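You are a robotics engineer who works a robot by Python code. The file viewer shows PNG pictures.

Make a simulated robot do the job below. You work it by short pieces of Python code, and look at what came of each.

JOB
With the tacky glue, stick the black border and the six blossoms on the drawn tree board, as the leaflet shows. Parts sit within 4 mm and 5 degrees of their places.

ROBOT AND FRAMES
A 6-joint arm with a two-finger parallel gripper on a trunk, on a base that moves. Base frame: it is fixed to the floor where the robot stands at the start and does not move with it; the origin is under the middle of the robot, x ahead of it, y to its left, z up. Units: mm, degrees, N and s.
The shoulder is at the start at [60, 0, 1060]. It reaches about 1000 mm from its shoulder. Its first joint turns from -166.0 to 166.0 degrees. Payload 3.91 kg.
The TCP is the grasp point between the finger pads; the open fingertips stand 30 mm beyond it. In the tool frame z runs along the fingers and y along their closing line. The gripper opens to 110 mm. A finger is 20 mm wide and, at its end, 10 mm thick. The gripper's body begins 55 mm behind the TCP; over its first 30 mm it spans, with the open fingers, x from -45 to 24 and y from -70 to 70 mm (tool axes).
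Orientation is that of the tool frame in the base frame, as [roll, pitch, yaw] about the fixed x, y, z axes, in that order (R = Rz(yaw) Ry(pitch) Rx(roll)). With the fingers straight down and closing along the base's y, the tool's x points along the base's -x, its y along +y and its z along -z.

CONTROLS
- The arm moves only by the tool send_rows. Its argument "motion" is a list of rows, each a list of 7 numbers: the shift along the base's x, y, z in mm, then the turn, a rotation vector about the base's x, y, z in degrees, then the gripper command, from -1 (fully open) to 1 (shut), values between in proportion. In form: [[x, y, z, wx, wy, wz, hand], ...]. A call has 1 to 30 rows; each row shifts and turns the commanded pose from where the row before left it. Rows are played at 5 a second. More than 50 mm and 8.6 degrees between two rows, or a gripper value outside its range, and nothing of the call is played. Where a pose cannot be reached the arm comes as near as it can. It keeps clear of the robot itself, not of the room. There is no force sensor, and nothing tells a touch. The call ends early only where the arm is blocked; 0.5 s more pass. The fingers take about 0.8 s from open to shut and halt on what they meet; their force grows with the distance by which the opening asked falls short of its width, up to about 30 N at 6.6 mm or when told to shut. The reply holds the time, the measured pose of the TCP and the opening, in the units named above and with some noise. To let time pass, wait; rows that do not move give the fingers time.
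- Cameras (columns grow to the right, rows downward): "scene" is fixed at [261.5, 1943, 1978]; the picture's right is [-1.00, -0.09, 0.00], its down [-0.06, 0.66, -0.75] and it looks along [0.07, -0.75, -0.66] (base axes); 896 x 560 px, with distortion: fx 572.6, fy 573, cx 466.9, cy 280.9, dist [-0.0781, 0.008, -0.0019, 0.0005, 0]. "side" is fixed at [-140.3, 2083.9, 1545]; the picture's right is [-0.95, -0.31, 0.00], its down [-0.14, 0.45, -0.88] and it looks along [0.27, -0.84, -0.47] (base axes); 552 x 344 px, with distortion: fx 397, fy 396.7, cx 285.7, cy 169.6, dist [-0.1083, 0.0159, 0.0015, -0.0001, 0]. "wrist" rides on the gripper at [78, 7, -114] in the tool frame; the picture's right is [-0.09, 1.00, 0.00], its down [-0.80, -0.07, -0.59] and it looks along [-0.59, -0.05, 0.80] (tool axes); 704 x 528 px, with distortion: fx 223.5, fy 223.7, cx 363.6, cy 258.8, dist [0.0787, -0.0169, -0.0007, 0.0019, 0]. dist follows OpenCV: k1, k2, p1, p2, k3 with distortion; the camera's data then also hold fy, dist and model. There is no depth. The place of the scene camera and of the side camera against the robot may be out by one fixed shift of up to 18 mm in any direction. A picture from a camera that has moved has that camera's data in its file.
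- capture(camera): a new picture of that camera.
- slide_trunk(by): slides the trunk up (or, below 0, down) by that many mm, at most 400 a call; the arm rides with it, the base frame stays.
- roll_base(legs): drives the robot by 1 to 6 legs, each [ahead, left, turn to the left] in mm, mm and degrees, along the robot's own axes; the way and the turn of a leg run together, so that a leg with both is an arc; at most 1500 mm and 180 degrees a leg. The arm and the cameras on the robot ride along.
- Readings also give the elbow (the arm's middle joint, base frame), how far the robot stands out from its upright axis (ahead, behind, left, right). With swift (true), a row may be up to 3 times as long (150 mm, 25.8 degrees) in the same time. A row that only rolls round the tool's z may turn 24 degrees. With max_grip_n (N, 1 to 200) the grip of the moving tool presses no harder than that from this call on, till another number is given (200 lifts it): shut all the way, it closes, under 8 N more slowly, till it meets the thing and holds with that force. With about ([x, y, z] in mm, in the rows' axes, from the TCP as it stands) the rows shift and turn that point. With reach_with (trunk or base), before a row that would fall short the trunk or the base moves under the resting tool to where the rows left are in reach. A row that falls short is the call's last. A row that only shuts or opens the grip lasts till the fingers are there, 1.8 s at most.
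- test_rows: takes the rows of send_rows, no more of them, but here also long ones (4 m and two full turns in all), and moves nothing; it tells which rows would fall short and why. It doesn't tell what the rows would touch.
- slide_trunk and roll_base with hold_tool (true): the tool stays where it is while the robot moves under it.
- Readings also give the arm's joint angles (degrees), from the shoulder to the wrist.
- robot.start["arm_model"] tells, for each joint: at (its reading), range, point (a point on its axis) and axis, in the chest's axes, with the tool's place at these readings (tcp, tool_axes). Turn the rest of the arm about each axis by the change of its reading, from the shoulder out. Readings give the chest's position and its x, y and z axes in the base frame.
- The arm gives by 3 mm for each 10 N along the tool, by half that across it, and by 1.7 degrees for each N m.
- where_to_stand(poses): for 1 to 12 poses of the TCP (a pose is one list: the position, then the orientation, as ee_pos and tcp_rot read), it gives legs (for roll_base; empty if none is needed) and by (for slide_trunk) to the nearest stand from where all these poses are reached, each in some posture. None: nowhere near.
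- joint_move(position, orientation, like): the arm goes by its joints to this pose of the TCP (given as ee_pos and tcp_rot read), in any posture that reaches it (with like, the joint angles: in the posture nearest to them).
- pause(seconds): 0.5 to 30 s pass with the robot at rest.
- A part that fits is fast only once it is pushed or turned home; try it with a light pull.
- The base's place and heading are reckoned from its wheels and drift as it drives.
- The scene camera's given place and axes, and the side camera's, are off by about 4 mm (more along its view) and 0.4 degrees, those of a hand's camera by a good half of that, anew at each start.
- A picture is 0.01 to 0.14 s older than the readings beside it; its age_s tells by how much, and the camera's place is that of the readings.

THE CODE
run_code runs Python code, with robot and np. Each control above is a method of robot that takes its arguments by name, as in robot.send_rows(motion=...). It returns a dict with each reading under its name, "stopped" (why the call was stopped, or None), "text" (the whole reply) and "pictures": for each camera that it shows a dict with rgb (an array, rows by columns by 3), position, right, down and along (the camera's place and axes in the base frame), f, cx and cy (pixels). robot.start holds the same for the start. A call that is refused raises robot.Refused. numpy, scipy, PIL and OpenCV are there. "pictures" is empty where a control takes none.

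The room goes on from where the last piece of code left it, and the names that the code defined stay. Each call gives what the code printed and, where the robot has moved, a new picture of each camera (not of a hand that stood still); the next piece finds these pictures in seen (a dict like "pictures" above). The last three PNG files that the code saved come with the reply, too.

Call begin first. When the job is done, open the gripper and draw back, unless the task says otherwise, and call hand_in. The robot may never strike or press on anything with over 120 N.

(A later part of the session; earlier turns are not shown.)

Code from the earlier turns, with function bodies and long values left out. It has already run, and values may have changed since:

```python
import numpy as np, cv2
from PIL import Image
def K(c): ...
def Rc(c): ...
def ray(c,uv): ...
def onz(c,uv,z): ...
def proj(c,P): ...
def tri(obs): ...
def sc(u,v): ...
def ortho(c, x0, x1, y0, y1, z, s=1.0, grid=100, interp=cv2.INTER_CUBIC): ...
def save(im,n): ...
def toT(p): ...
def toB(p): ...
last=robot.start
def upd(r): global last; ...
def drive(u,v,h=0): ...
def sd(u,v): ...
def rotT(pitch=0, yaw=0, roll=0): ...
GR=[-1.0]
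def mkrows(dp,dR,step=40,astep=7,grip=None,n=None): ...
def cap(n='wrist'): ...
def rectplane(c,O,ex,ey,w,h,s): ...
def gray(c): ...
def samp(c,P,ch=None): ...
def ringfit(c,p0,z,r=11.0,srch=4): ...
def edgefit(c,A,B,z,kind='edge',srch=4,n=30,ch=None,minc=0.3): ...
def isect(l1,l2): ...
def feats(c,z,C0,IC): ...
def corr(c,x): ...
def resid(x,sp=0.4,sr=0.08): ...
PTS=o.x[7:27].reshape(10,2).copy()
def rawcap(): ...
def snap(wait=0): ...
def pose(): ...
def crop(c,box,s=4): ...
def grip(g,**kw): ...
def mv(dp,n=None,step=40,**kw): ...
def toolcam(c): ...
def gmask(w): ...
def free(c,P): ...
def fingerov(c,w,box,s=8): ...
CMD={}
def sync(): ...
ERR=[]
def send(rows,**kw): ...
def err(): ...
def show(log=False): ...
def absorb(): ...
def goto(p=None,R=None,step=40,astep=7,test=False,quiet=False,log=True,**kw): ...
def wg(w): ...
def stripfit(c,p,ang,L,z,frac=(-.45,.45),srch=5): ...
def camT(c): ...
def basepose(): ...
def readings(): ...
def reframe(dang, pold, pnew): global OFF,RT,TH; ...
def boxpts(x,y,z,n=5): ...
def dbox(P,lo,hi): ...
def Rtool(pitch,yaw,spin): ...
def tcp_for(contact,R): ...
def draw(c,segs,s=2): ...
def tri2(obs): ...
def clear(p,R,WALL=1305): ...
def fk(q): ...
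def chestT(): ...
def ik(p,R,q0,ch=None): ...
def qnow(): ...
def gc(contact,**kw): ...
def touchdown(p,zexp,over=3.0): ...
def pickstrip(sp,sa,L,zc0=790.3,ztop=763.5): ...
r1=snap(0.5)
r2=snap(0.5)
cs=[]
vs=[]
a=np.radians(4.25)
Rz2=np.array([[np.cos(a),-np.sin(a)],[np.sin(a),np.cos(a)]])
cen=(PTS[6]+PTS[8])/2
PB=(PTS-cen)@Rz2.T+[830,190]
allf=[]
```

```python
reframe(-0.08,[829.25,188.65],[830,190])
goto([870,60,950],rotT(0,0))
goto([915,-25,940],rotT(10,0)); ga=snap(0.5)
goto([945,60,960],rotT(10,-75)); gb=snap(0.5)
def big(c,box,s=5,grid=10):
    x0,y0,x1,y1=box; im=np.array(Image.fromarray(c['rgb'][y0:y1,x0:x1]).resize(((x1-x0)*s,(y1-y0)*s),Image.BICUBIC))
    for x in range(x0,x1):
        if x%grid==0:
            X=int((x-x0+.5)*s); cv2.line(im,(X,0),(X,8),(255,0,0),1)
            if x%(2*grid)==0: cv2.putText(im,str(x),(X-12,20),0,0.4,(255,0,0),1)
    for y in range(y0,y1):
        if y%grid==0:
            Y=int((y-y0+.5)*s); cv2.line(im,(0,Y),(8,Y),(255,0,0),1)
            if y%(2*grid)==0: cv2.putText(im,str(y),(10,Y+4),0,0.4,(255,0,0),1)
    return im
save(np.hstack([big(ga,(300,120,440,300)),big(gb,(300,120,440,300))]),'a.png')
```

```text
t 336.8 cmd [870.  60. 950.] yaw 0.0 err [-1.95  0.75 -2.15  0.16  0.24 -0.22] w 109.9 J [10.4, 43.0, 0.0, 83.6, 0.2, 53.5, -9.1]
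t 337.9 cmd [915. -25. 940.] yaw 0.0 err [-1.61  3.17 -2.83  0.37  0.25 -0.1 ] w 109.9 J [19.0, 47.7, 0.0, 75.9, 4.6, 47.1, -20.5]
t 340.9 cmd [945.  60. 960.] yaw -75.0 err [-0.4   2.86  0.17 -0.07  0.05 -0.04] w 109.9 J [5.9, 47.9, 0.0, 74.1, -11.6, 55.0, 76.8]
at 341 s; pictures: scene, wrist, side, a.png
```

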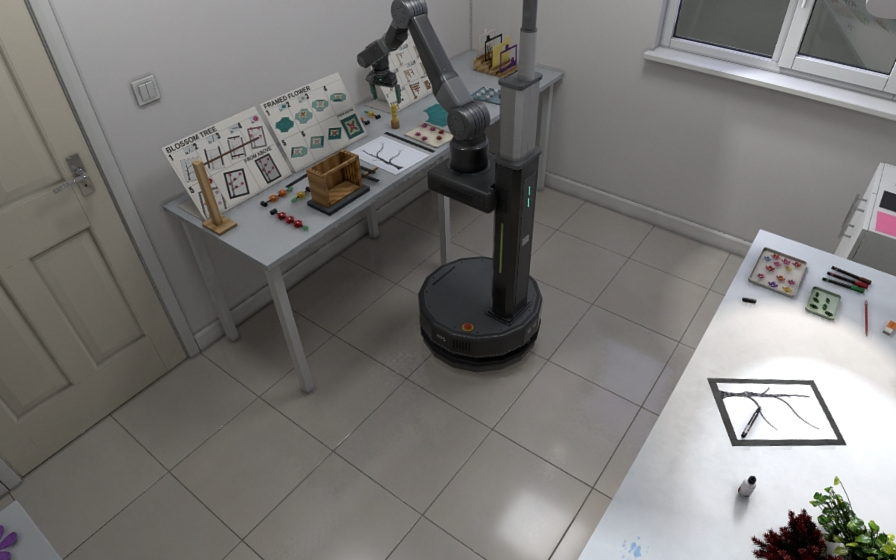

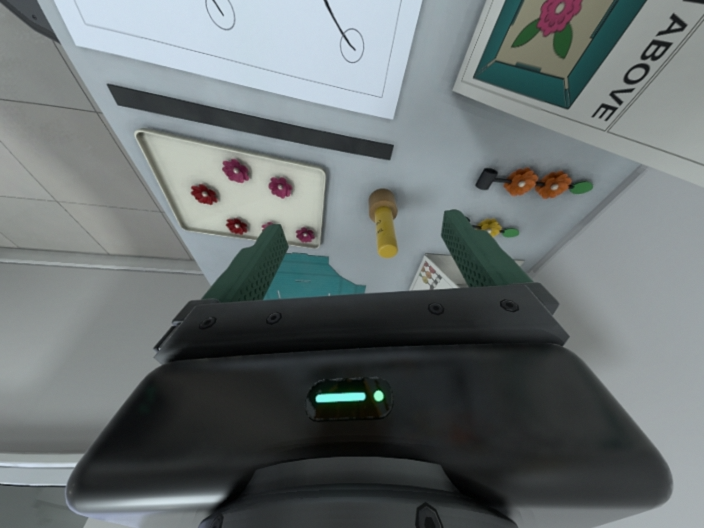

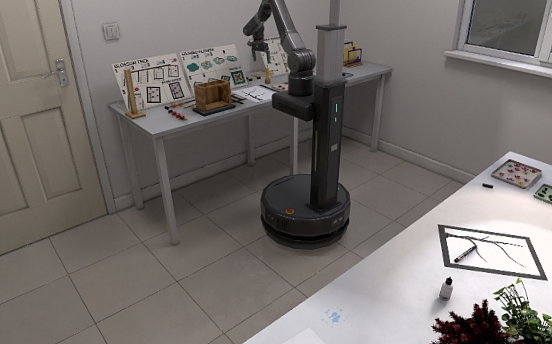

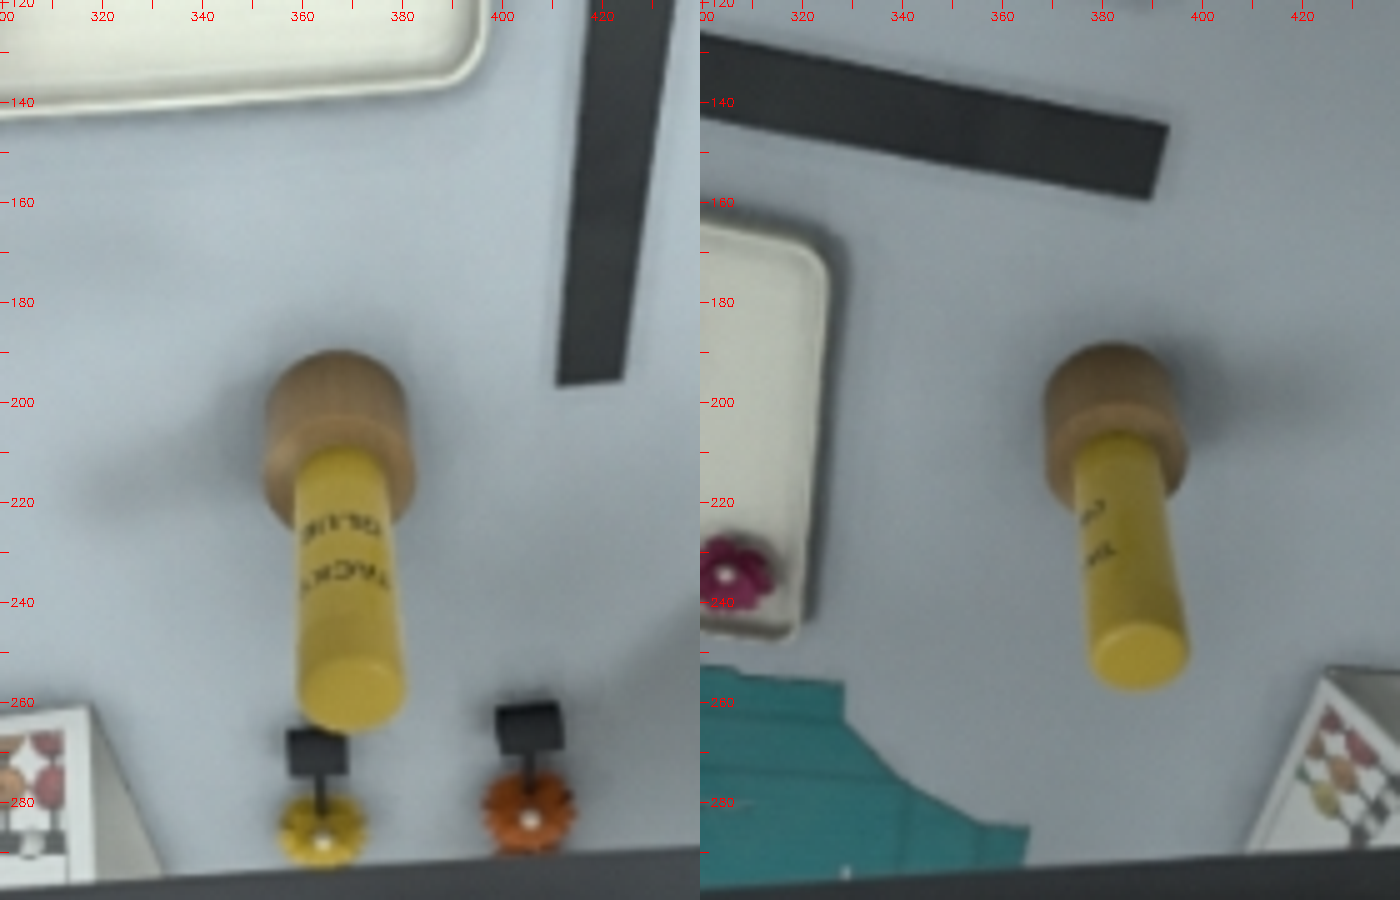

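```python
def bp(X,Y,x0=300,y0=120,s=5): return [x0+X/s-.5,y0+Y/s-.5]
gt,e=tri([(ga,bp(351.5,694)),(gb,bp(1138-700,655))]); print('top',gt,e)
gh,e=tri([(ga,bp(340,480)),(gb,bp(1117-700,462))]); print('rim',gh,e)
for c,(a,b,y) in ((ga,(297,406,694)),(gb,(388,489,655))): print('dia',np.linalg.norm(onz(c,bp(a,y),gt[2])-onz(c,bp(b,y),gt[2])))
print('holder dia',np.linalg.norm(onz(ga,bp(264,480),gh[2])-onz(ga,bp(416,480),gh[2])))
def circ(c,p,r,im,box,s=5,col=(255,0,0)):
    a=np.linspace(0,6.283,40); uv=proj(c,np.array(p)+np.c_[r*np.cos(a),r*np.sin(a),0*a])
    for u,v in uv: cv2.circle(im,(int((u-box[0]+.5)*s),int((v-box[1]+.5)*s)),1,col,-1)
ims=[]
for c in (ga,gb):
    box=(300,120,440,300); im=big(c,box); circ(c,gt,11,im,box); circ(c,gh,19,im,box); circ(c,[*gh[:2],761.5],19,im,box); ims.append(im)
save(np.hstack(ims),'a.png')
```

```text
top [989.52 -19.18 869.98] [array([-0.4,  1. ]), array([-0.5, -0.8])]
rim [990.26 -19.43 791.65] [array([-0.4,  0.8]), array([-0.5, -0.7])]
dia 23.257775382970866
dia 23.84706190002858
holder dia 39.74425430872097
at 341 s; pictures: a.png
```

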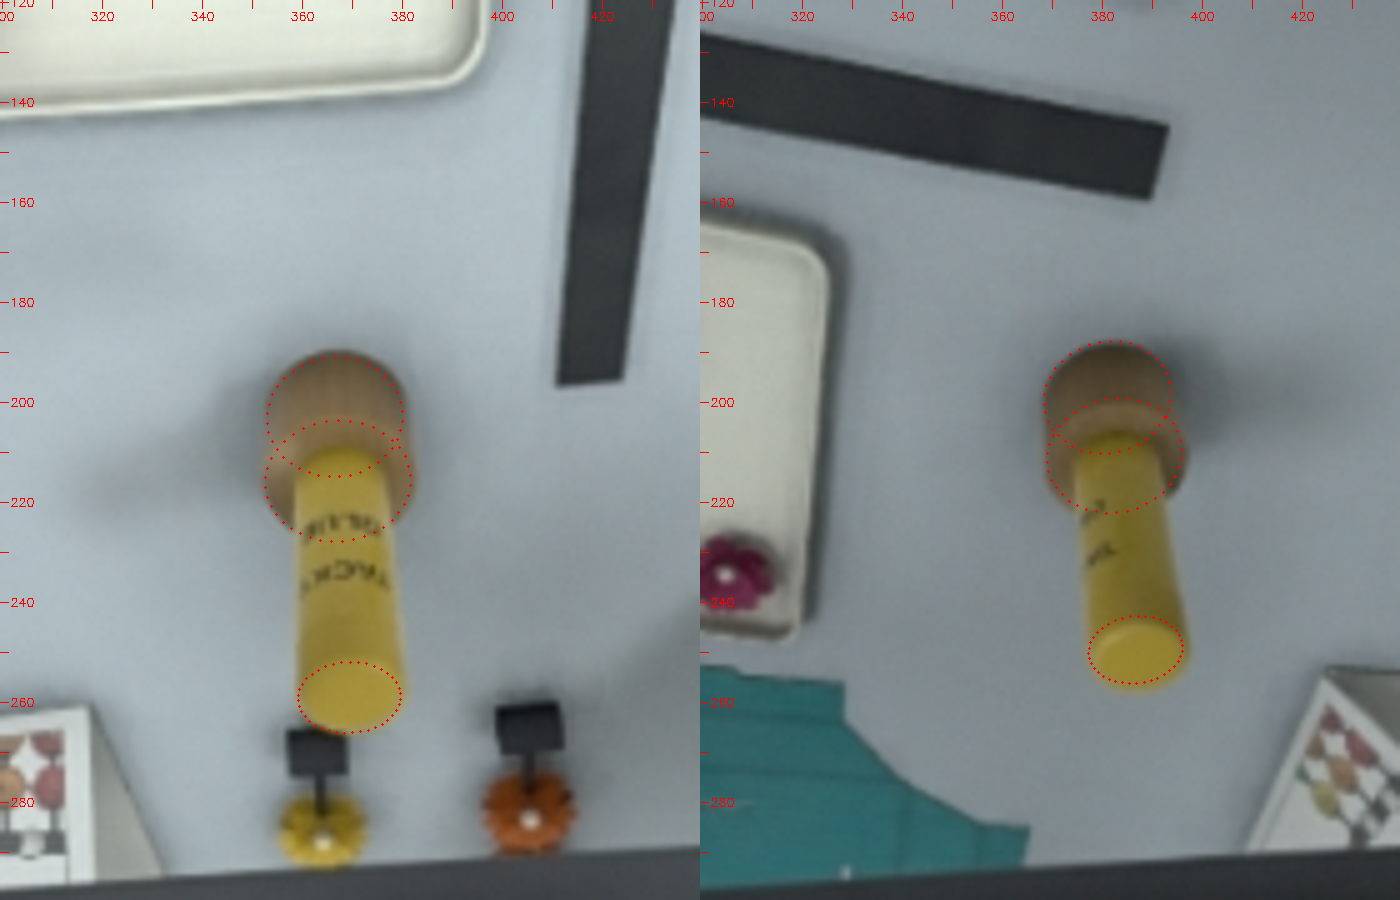

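```python
GL=np.array([990,-19.3])
goto([975,0,950],rotT(0,0))
grip(wg(44))
goto([*GL,915],step=20); goto([*GL,880],step=15); goto([*GL,845],step=10)
gc_=snap(0.5); print(gc_['tp'])
box=(290,110,440,300); im=big(gc_,box); circ(gc_,[*GL,791.6],20,im,box); circ(gc_,[*GL,761.5],20,im,box); circ(gc_,[*GL,830],12,im,box); save(im,'a.png')
```

```text
t 344.0 cmd [975.   0. 950.] yaw 0.0 err [-0.9   2.74 -1.5  -0.01  0.    0.07] w 109.9 J [14.1, 55.2, 0.0, 58.7, 0.0, 66.1, -12.9]
width 46.1
t 348.7 cmd [990.  -19.3 915. ] yaw 0.0 err [ 0.05  3.86 -1.86  0.05  0.18 -0.12] w 44.9 J [15.4, 60.4, 0.0, 54.3, 0.0, 65.4, -13.9]
t 349.9 cmd [990.  -19.3 880. ] yaw 0.0 err [-1.87  4.85 -0.79 -0.25  0.14 -0.19] w 43.8 J [15.2, 62.9, 0.0, 55.6, -0.3, 61.5, -13.6]
t 351.3 cmd [990.  -19.3 845. ] yaw 0.0 err [-0.95  1.97 -1.87 -0.29  0.24 -0.24] w 43.8 J [15.4, 66.1, 0.0, 55.3, -0.3, 58.7, -13.8]
[990.06 -16.92 843.48]
at 352 s; pictures: scene, wrist, side, a.png
```

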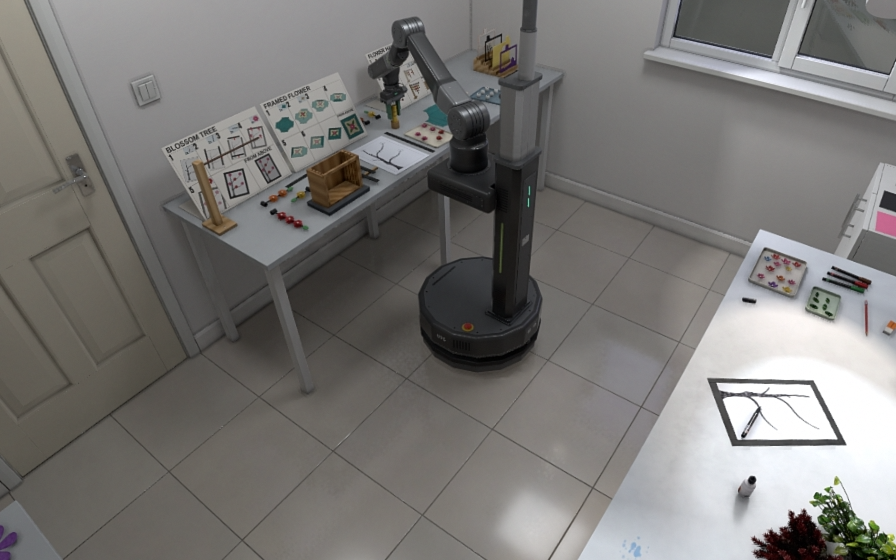

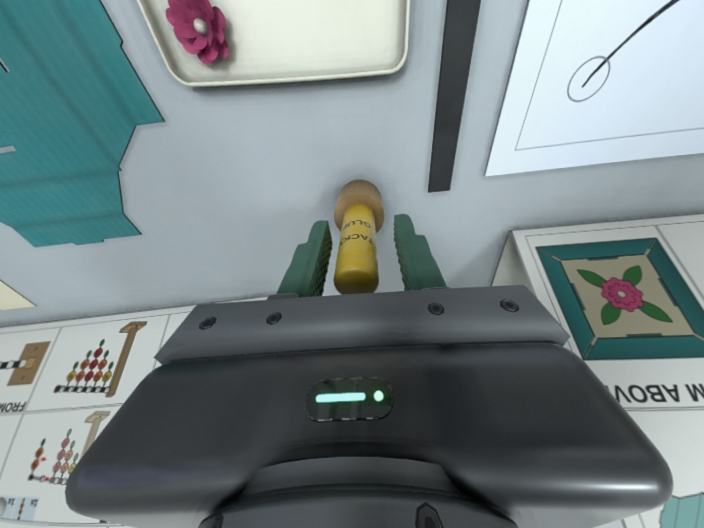

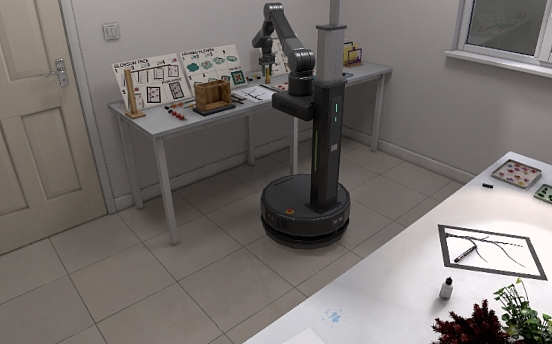

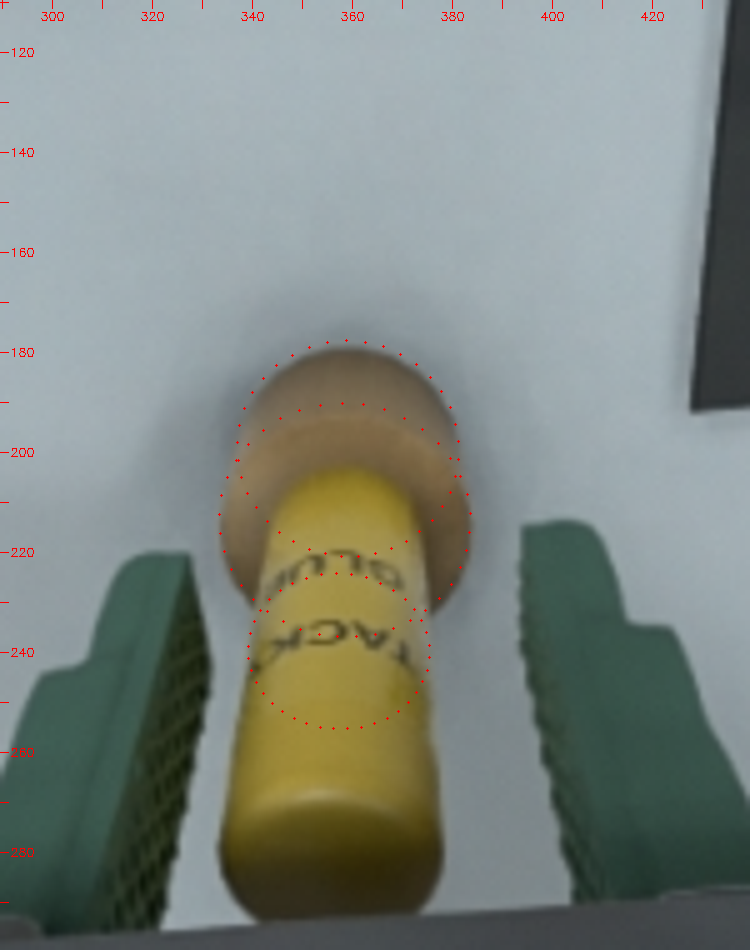

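```python
GLC=np.array([991.0,-21.7])
goto([*GLC,846],log=False)
gh0=snap(0.5)
grip(1,max_grip_n=4)
gh1=snap(0.5)
goto([*GLC,856],step=4,log=False); gh2=snap(0.5)
goto([*GLC,895],step=8,log=False); gh3=snap(0.5)
box=(320,130,400,300)
save(np.hstack([big(c,box) for c in (gh0,gh1,gh2,gh3)]),'a.png')
```

```text
t 352.4 cmd [991.  -21.7 846. ] yaw 0.0 err [ 0.23  1.65 -1.45 -0.34  0.19 -0.27] w 43.8 J [15.6, 66.2, 0.0, 54.8, -0.3, 59.0, -14.0]
width 23.9
t 356.5 cmd [991.  -21.7 856. ] yaw 0.0 err [ 0.22  3.27 -1.02  0.28  0.31 -0.21] w 23.9 J [15.7, 65.5, 0.0, 54.4, 0.2, 60.3, -14.3]
t 358.5 cmd [991.  -21.7 895. ] yaw 0.0 err [-0.6   0.59 -0.59  0.24  0.25 -0.2 ] w 23.9 J [15.8, 62.2, 0.0, 54.1, 0.2, 64.0, -14.5]
at 359 s; pictures: scene, wrist, side, a.png
```

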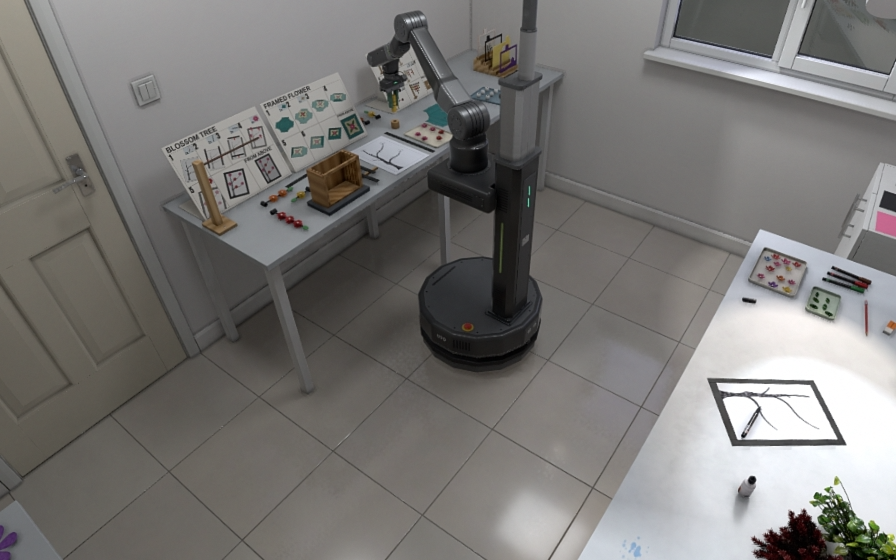

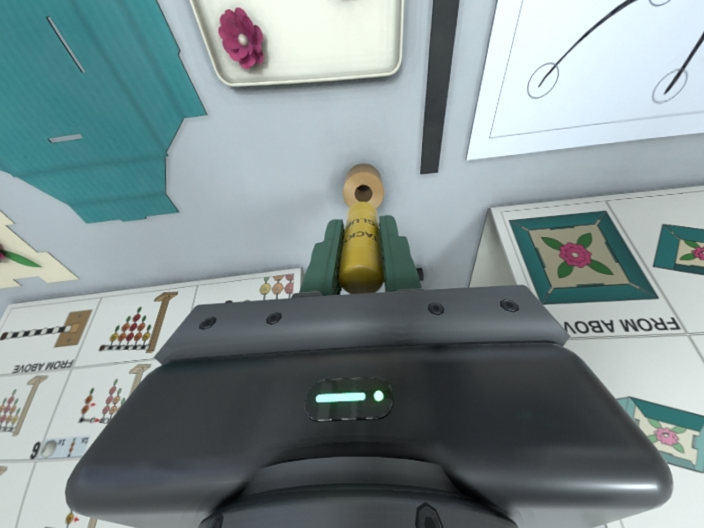

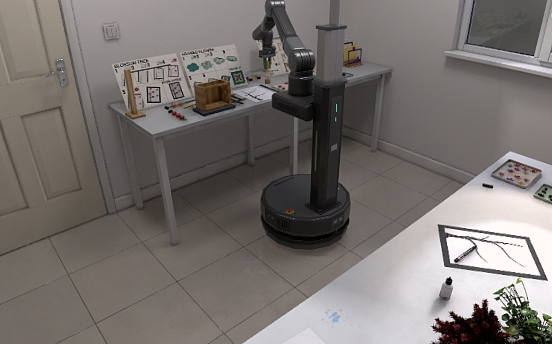

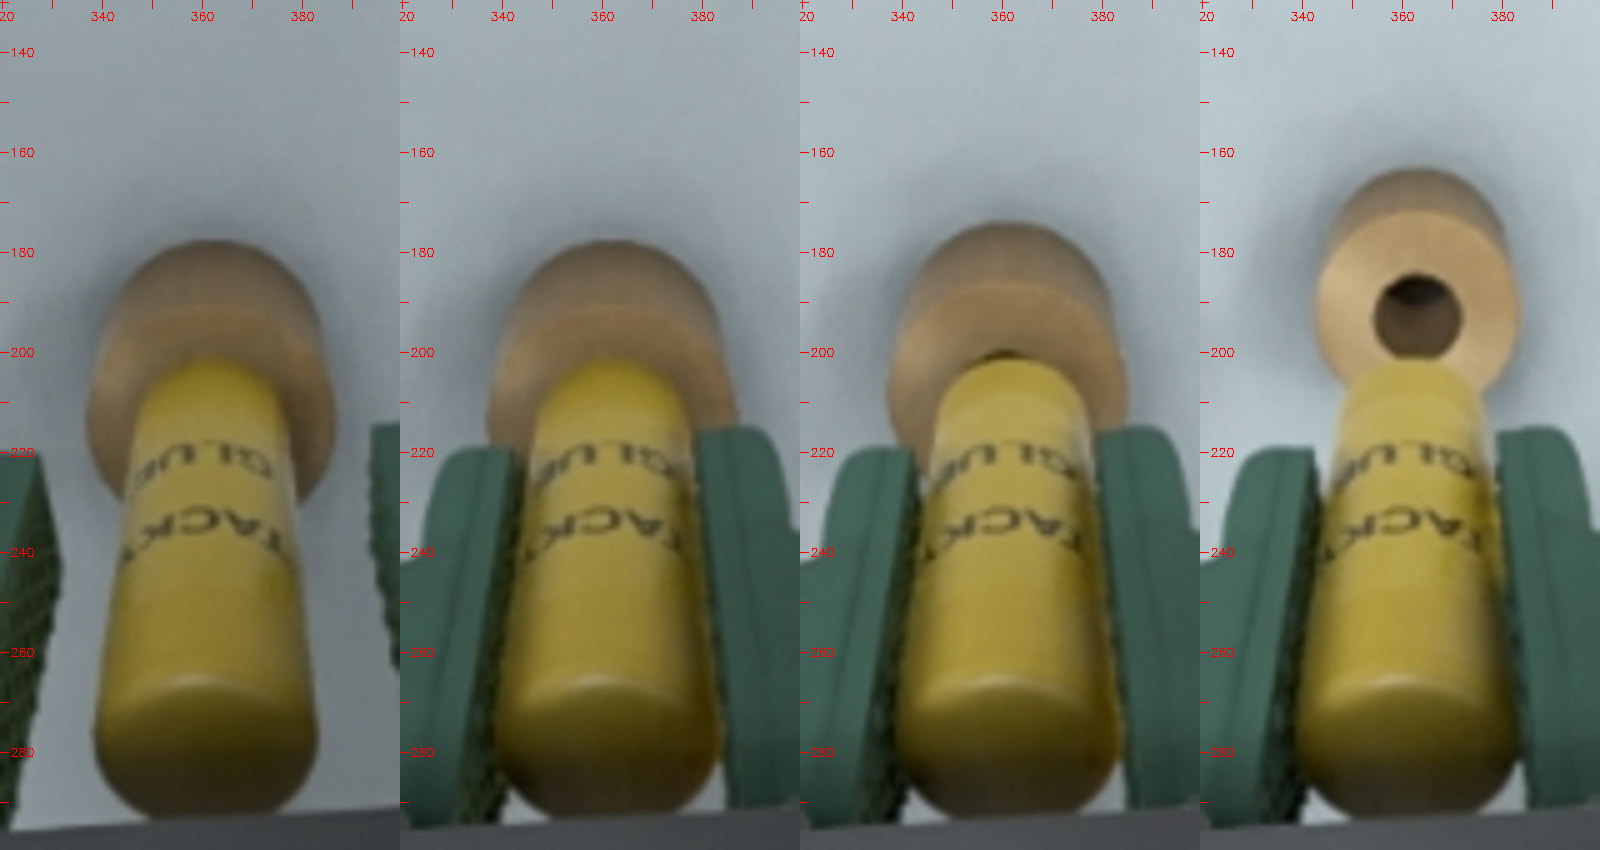

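```python
def avgcap(n,k=6):
    return np.mean([robot.capture(camera=n)['pictures'][n]['rgb'].astype(float) for i in range(k)],0).astype(np.uint8)
a=avgcap('scene'); b=avgcap('side')
save(np.hstack([np.array(Image.fromarray(a[80:135,375:415]).resize((640,880),Image.BICUBIC)),np.array(Image.fromarray(b[45:89,252:284]).resize((640,880),Image.BICUBIC))]),'a.png')
```

```text
at 359 s; pictures: a.png
```

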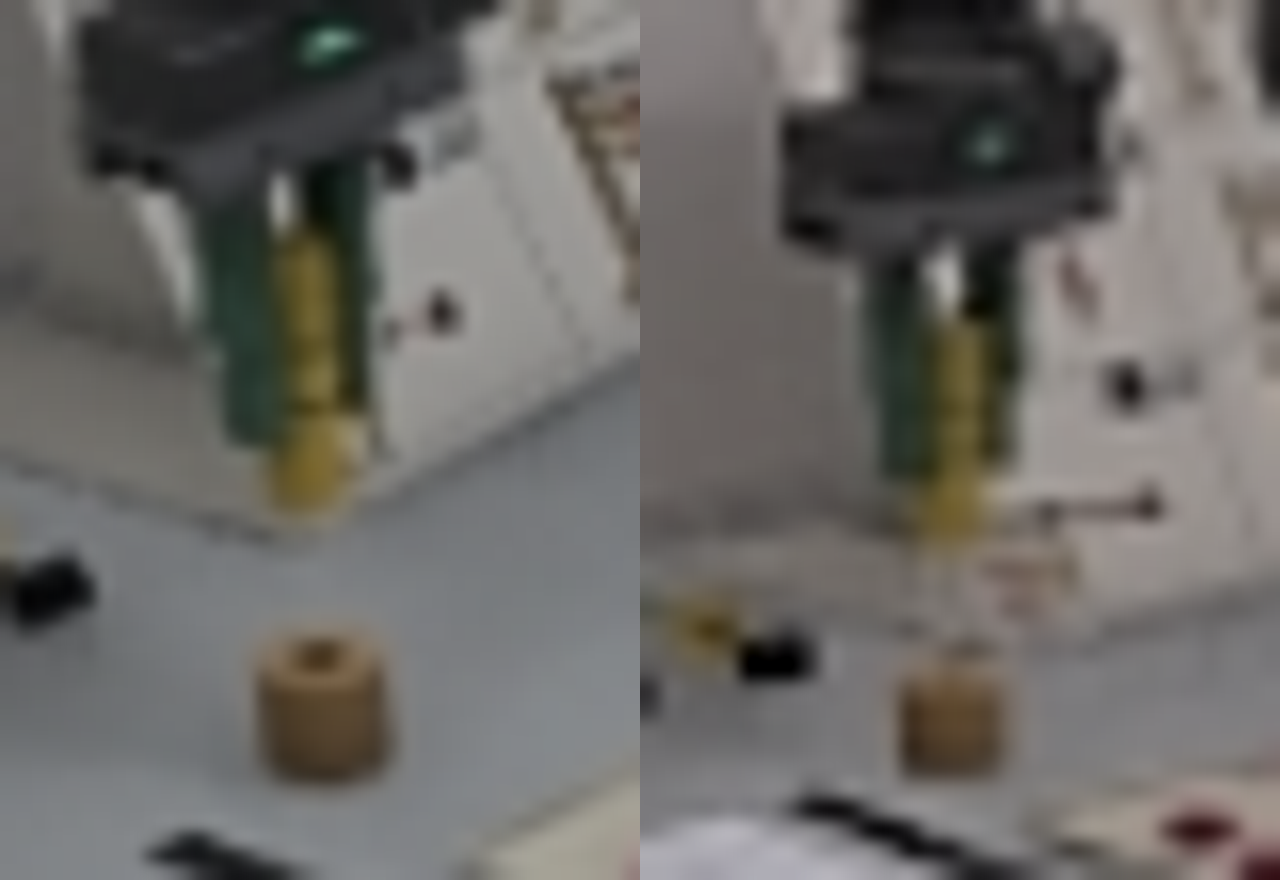

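```python
ERR.clear()
goto([950,150,895],step=30)
goto([940,286,880],step=30)
goto([940,286,862],step=10)
def boardoff(c,verbose=True):
    ds=[]
    for i in range(6):
        if i in COVER: continue
        q=ringfit(c,PB[i],ZBV)
        if q is not None: ds.append(q[:2]-PB[i])
    if not ds: return None
    d=np.median(ds,0)
    if verbose: print('board offset',d,len(ds),'true tcp',c['tp'][:2]-d,'cmd',CMD['p'][:2])
    return d
COVER=set(); ZBV=765
c=snap(0.5); boardoff(c)
cs=[]
for z in np.arange(852,828,-2):
    goto([940,286,z],log=False); cs.append(snap())
    if err()[2]>2.2: break
save(np.hstack([big(c,(320,130,400,300)) for c in cs[-4:]]),'a.png')
```

```text
t 360.7 cmd [950. 150. 895.] yaw 0.0 err [ 1.37  2.81  0.32  0.2   0.32 -0.24] w 23.9 J [0.2, 54.0, 0.0, 72.0, 0.2, 54.2, 1.1]
t 362.6 cmd [940. 286. 880.] yaw 0.0 err [-0.11  5.1  -2.79  0.21  0.32 -0.24] w 23.9 J [-13.5, 54.9, 0.0, 73.9, 0.4, 51.4, 14.7]
t 363.4 cmd [940. 286. 862.] yaw 0.0 err [-0.7   1.13 -3.42  0.2   0.31 -0.19] w 23.9 J [-13.1, 56.6, 0.0, 74.2, 0.4, 49.3, 14.3]
board offset [0.84 0.24] 4 true tcp [938.44 286.82] cmd [940. 286.]
t 364.6 cmd [940. 286. 852.] yaw 0.0 err [-1.15  0.49 -3.02  0.16  0.31 -0.18] w 23.9 J [-13.0, 57.6, 0.0, 74.2, 0.4, 48.3, 14.2]
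t 364.9 cmd [940. 286. 850.] yaw 0.0 err [-1.26  1.22 -1.75  0.21  0.33 -0.24] w 23.9 J [-13.1, 57.7, 0.0, 74.2, 0.4, 48.3, 14.3]
t 365.4 cmd [940. 286. 848.] yaw 0.0 err [-1.2   0.31 -2.27  0.18  0.35 -0.19] w 23.9 J [-13.1, 57.9, 0.0, 74.1, 0.4, 48.1, 14.3]
t 365.8 cmd [940. 286. 846.] yaw 0.0 err [-0.89  2.13 -0.94  0.18  0.32 -0.24] w 23.9 J [-13.2, 58.0, 0.0, 74.2, 0.4, 48.0, 14.4]
t 366.5 cmd [940. 286. 844.] yaw 0.0 err [-1.21  1.35 -2.06  0.21  0.34 -0.22] w 23.9 J [-13.1, 58.3, 0.0, 74.2, 0.4, 47.7, 14.3]
t 366.9 cmd [940. 286. 842.] yaw 0.0 err [-1.26  0.88 -0.69  0.16  0.36 -0.23] w 23.9 J [-13.1, 58.4, 0.0, 74.2, 0.4, 47.6, 14.3]
t 367.4 cmd [940. 286. 840.] yaw 0.0 err [-0.37  1.96 -0.45  0.19  0.3  -0.22] w 23.9 J [-13.2, 58.6, 0.0, 74.1, 0.4, 47.4, 14.4]
t 368.0 cmd [940. 286. 838.] yaw 0.0 err [-0.62  2.91 -0.47  0.2   0.38 -0.21] w 23.9 J [-13.2, 58.8, 0.0, 74.1, 0.4, 47.2, 14.4]
t 368.3 cmd [940. 286. 836.] yaw 0.0 err [-0.73  2.85  1.52  0.19  0.36 -0.2 ] w 23.9 J [-13.2, 58.8, 0.0, 74.1, 0.4, 47.2, 14.4]
t 369.0 cmd [940. 286. 834.] yaw 0.0 err [-0.23  2.22  2.9   0.3   0.29 -0.12] w 23.8 J [-13.2, 59.0, 0.0, 73.9, 0.5, 47.1, 14.3]
at 369 s; pictures: scene, wrist, side, a.png
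```

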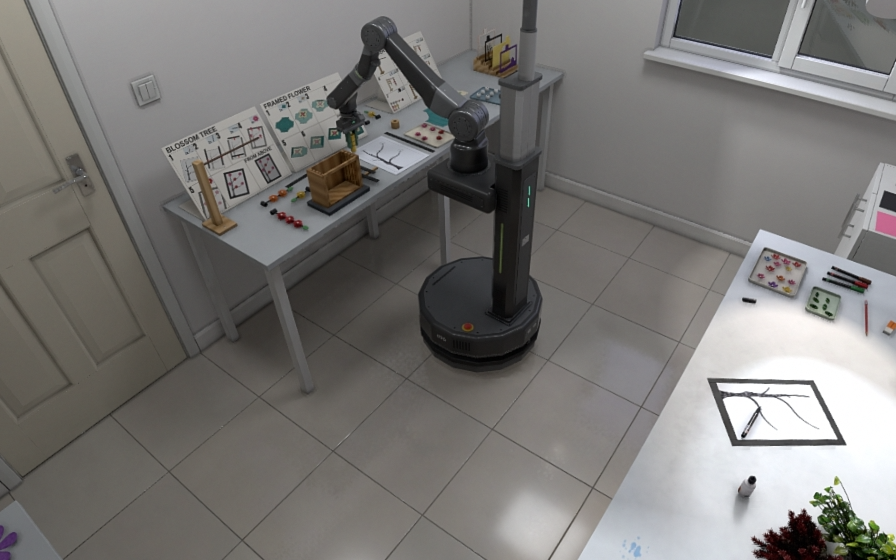

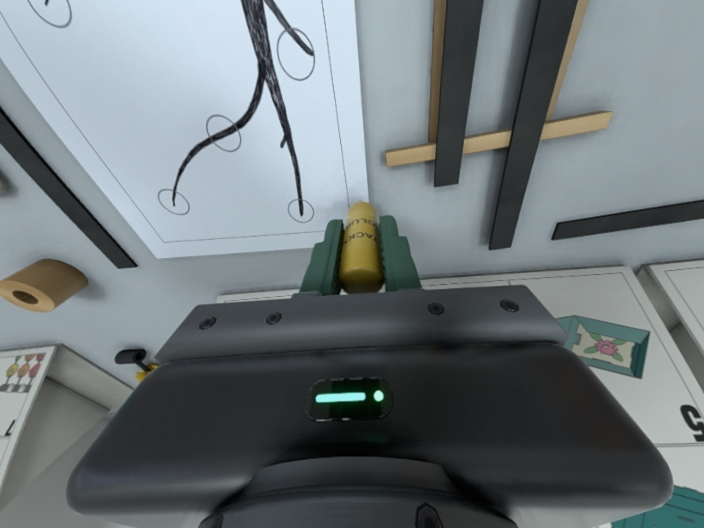

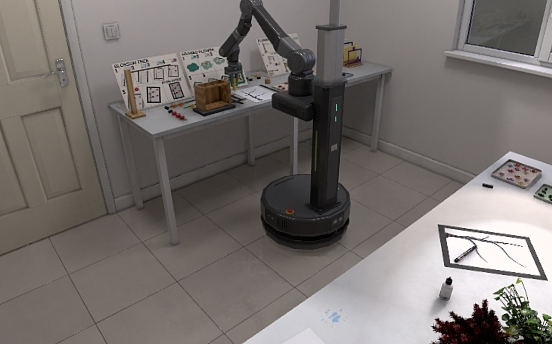

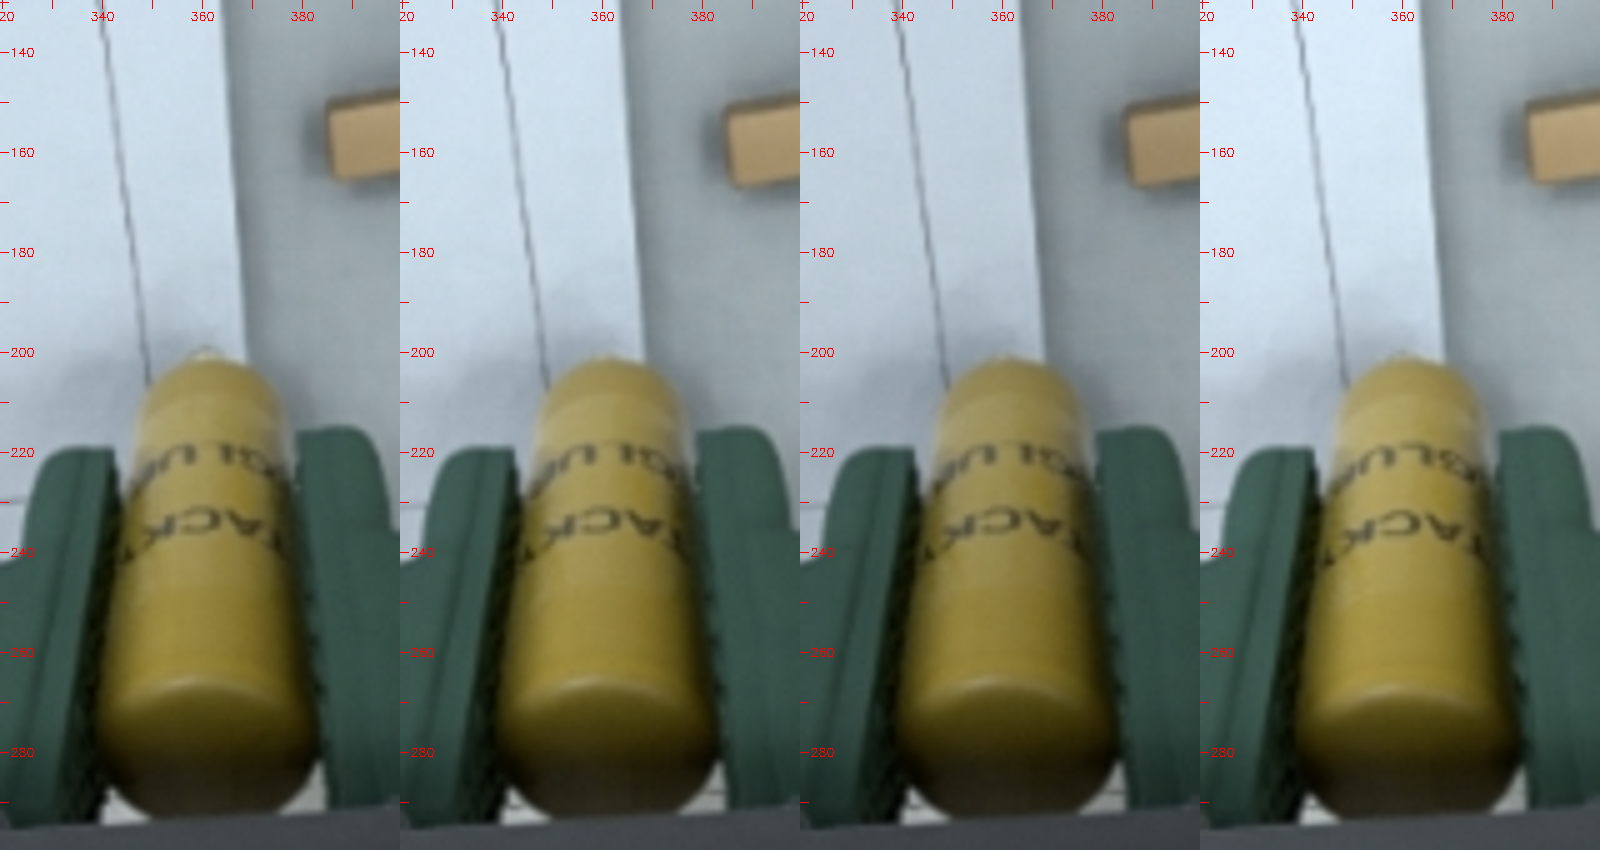

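```python
save(np.hstack([big(c,(345,185,375,215),8) for c in cs[-6:]]),'b.png')
goto([940,286,860],step=10,log=False); goto([965,286,870],log=False)
d1=snap(0.5)
save(np.hstack([big(d1,(320,130,400,220),8),ortho(d1,910,970,260,310,765,12,grid=10)]),'a.png')
```

```text
t 369.9 cmd [940. 286. 860.] yaw 0.0 err [-1.73  2.4  -0.55  0.17  0.36 -0.2 ] w 23.9 J [-13.2, 56.6, 0.0, 74.3, 0.4, 49.2, 14.4]
t 370.6 cmd [965. 286. 870.] yaw 0.0 err [-2.19  2.6  -1.84  0.2   0.37 -0.14] w 23.9 J [-12.7, 58.0, 0.0, 69.0, 0.4, 53.2, 13.9]
at 371 s; pictures: scene, wrist, side, b.png, a.png
```

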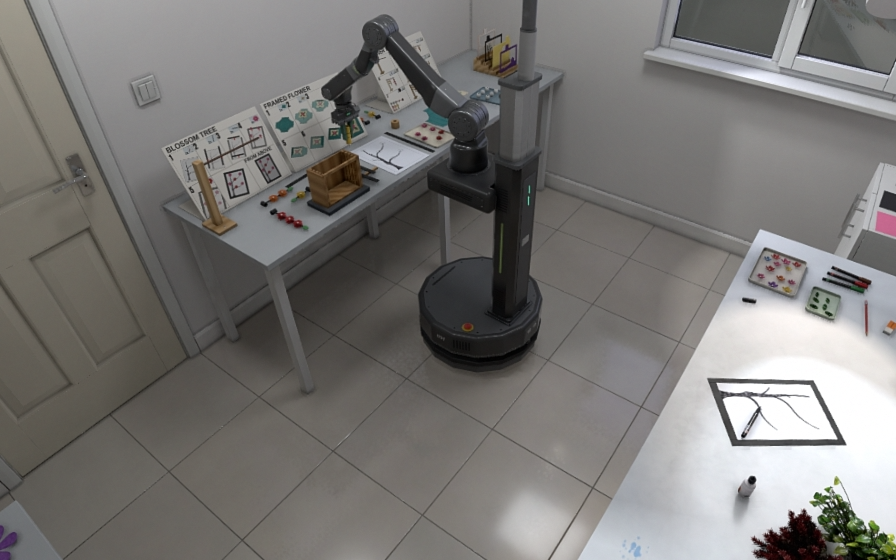

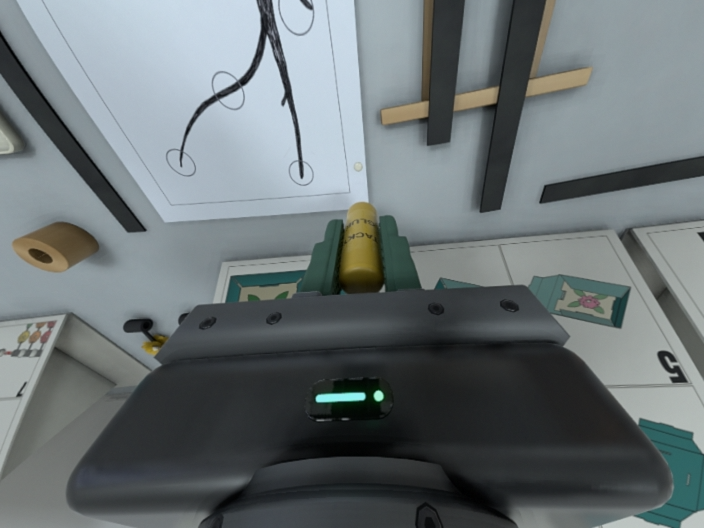

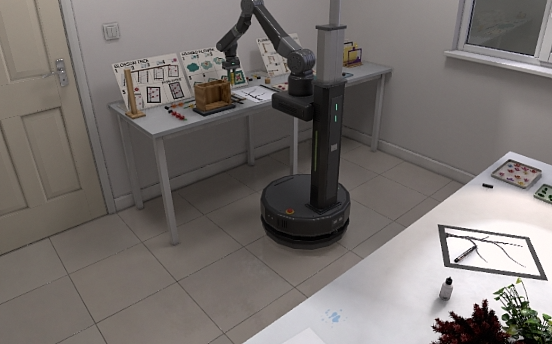

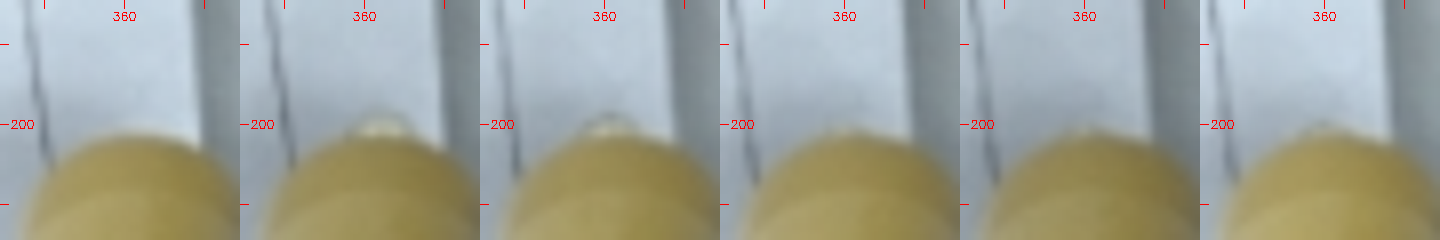

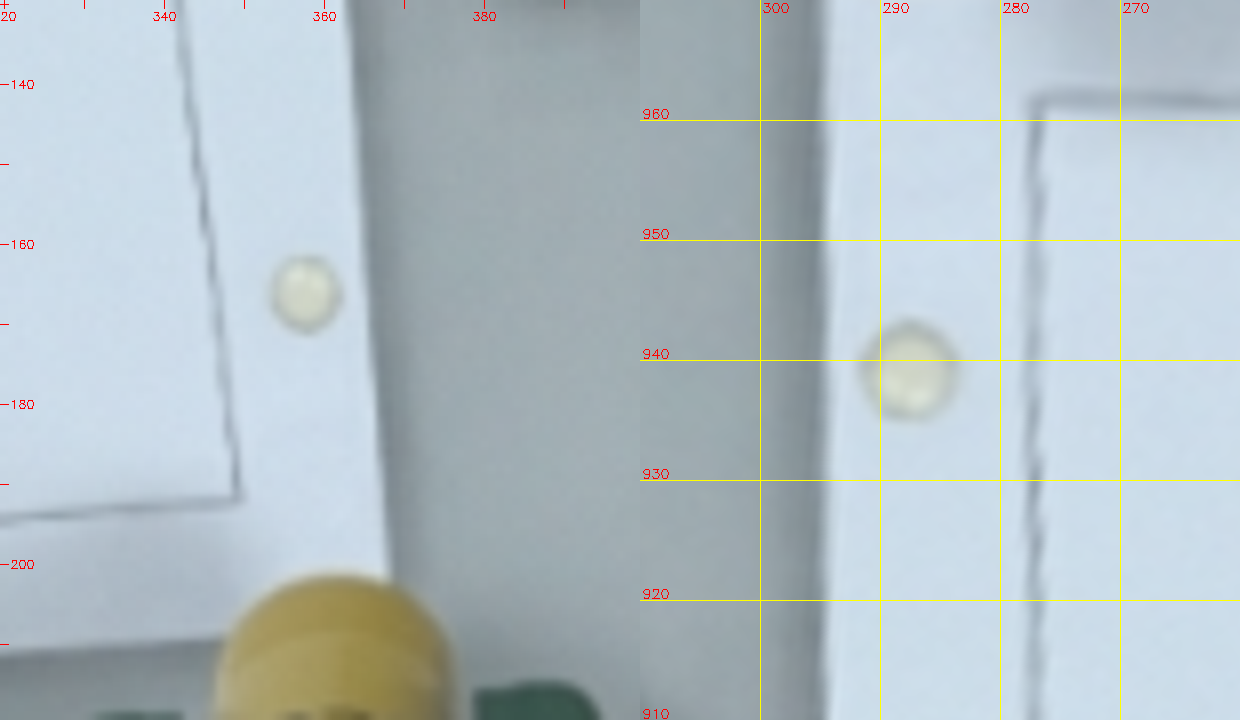

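```python
ZD=[839.5]
def truepos(c):
    d=boardoff(c,False)
    return c['tp'][:2]-(d if d is not None else 0)
CORR=np.array([1.0,-2.0])
def dab(p,hover=850):
    global CORR
    p=np.array(p,float)
    goto([*(p+CORR),hover],quiet=True,step=35)
    c=snap(); e=p-truepos(c); ez=c['tp'][2]-hover
    if np.abs(e).max()>0.8: CORR=CORR+np.clip(e,-4,4)*0.9
    goto([*(p+CORR),ZD[0]],quiet=True,step=6)
    send([[0,0,0,0,0,0,GR[0]]])
    c=snap(); print('dab',p,'true',truepos(c),'z',c['tp'][2].round(1),'t',last['clock'])
    goto([*(p+CORR),hover],quiet=True,step=12)
    return c
goto([760,284,865],quiet=True)
cs=[dab([u,285.5]) for u in (718,774,830,885)]
goto([850,280,930],quiet=True)
d1=snap()
save(np.hstack([big(c,(345,185,375,215),8) for c in cs]),'b.png')
save(ortho(d1,670,990,70,330,765,3,grid=0),'a.png')
```

```text
dab [718.  285.5] true [721.06 285.06] z 838.8 t 374.8
dab [774.  285.5] true [773.63 286.22] z 839.0 t 377.2
dab [830.  285.5] true [830.84 285.15] z 839.2 t 379.8
dab [885.  285.5] true [885.14 285.51] z 839.1 t 382.2
at 384 s; pictures: scene, wrist, side, b.png, a.png
```

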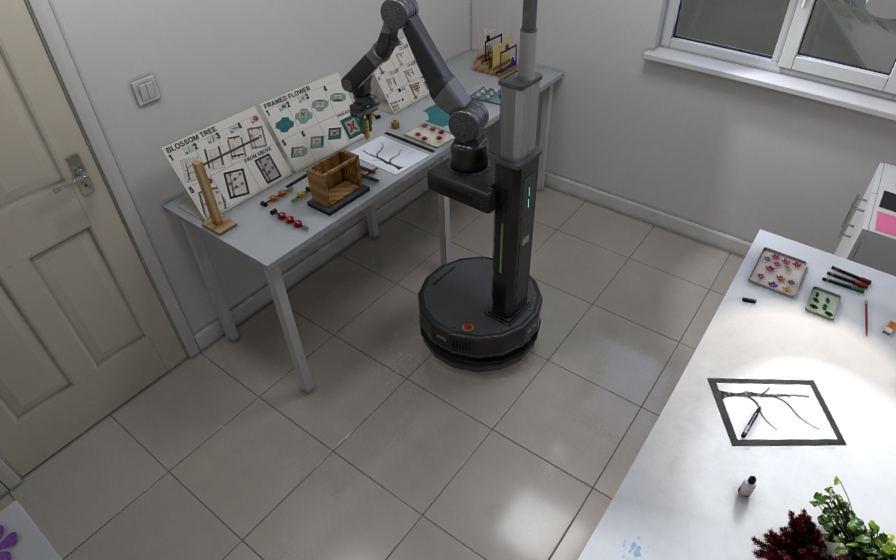

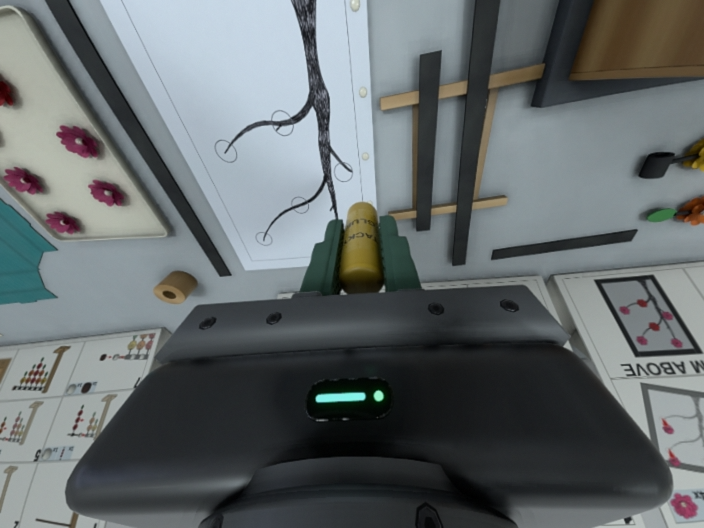

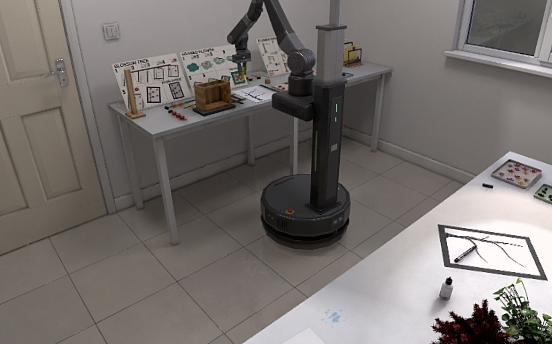

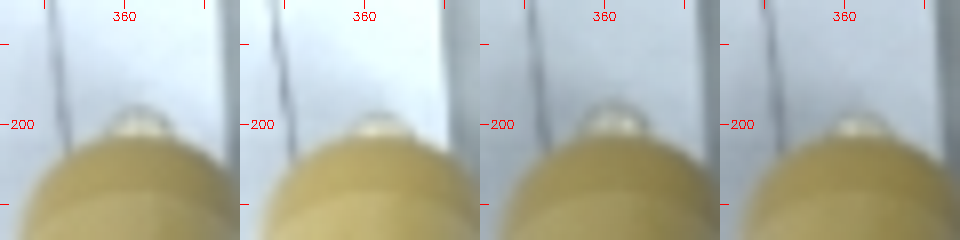

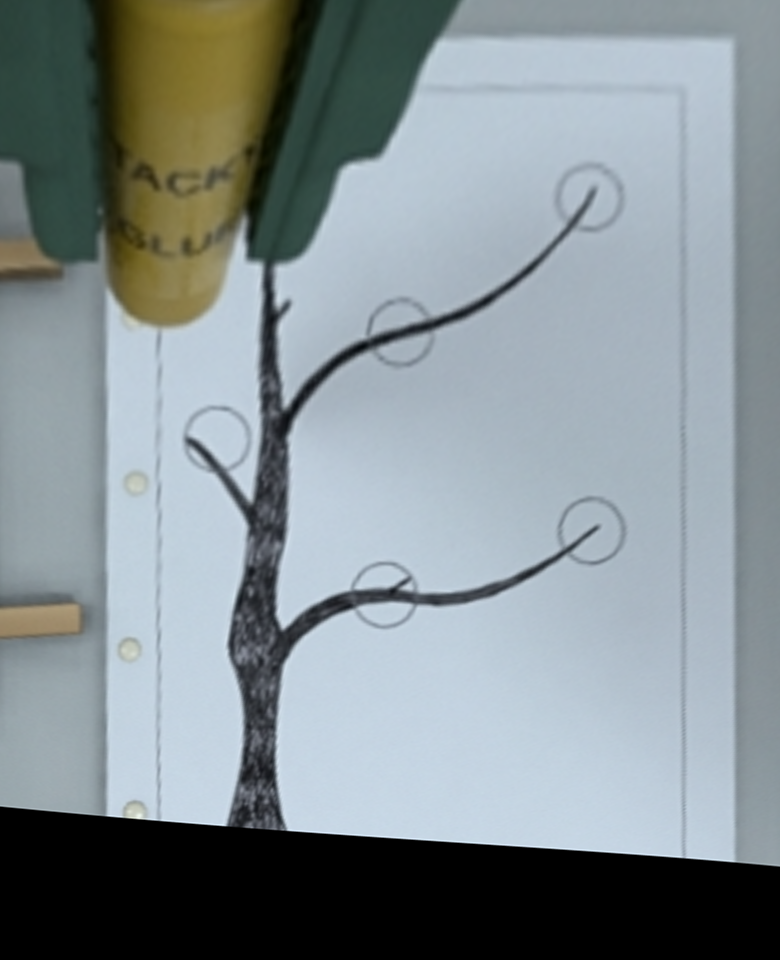

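```python
def holefit(c):
    s=6; p0=np.array([991,-19.3]); im=ortho(c,p0[0]-16,p0[0]+16,p0[1]-16,p0[1]+16,791,s,grid=0).astype(float)
    g=im[:,:,0]; th=0.5*(np.percentile(g,85)+np.percentile(g,20)); m=(g<th)&(im[:,:,0]-im[:,:,2]<60)
    n,lab,st,ce=cv2.connectedComponentsWithStats(m.astype(np.uint8)); k=lab[16*s,16*s]
    x,y,w,h=st[k][:4]
    d=w/s; return np.array([p0[0]+16-y/s-d/2,p0[1]+16-(x+w/2)/s]),d
h3,d=holefit(gh3); HREF=h3-gh3['tp'][:2]; print('ref',h3,d,HREF)
def tube_back():
    goto([*GLC,897],rotT(0,0),quiet=True,step=40)
    c=snap(); h,d=holefit(c); e=h-c['tp'][:2]; print('hole',h,d,'off',e)
    assert 14<d<20 and np.abs(e).max()<6
    p=CMD['p'][:2]+e
    goto([*p,866],quiet=True,step=16); goto([*p,847],quiet=True,step=7); e1=err(); goto([*p,845.3],quiet=True); e2=err(); print(e1,e2)
    c1=snap()
    grip(wg(44),max_grip_n=12)
    goto([*p,925],quiet=True,step=30)
    return c,c1
ca,cb=tube_back()
cc=snap()
goto([835,397,950],rotT(0,5),quiet=True)
hv=snap(); d=boardoff(hv)
sL,aL=stripfit(hv,[842,397.5],5,297,773.3,srch=4)
save(np.hstack([big(c,(320,130,400,300)) for c in (ca,cb,cc)]),'a.png'); print(last['clock'])
```

```text
ref [990.92 -20.05] 17.833333333333332 [0.34 1.52]
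hole [991.   -18.97] 18.0 off [-0.27  0.64]
[ 0.01  1.   -0.63  0.12  0.19 -0.15] [-0.12  1.32  0.02  0.13  0.2  -0.19]
width 43.7
board offset [ 0.08 -1.07] 6 true tcp [835.12 401.42] cmd [835. 397.]
strip [842.26 396.81] ang 5.25 w 17.99 ends [None, np.float64(148.69999999999885)]
394.3
at 394 s; pictures: scene, wrist, side, a.png
```

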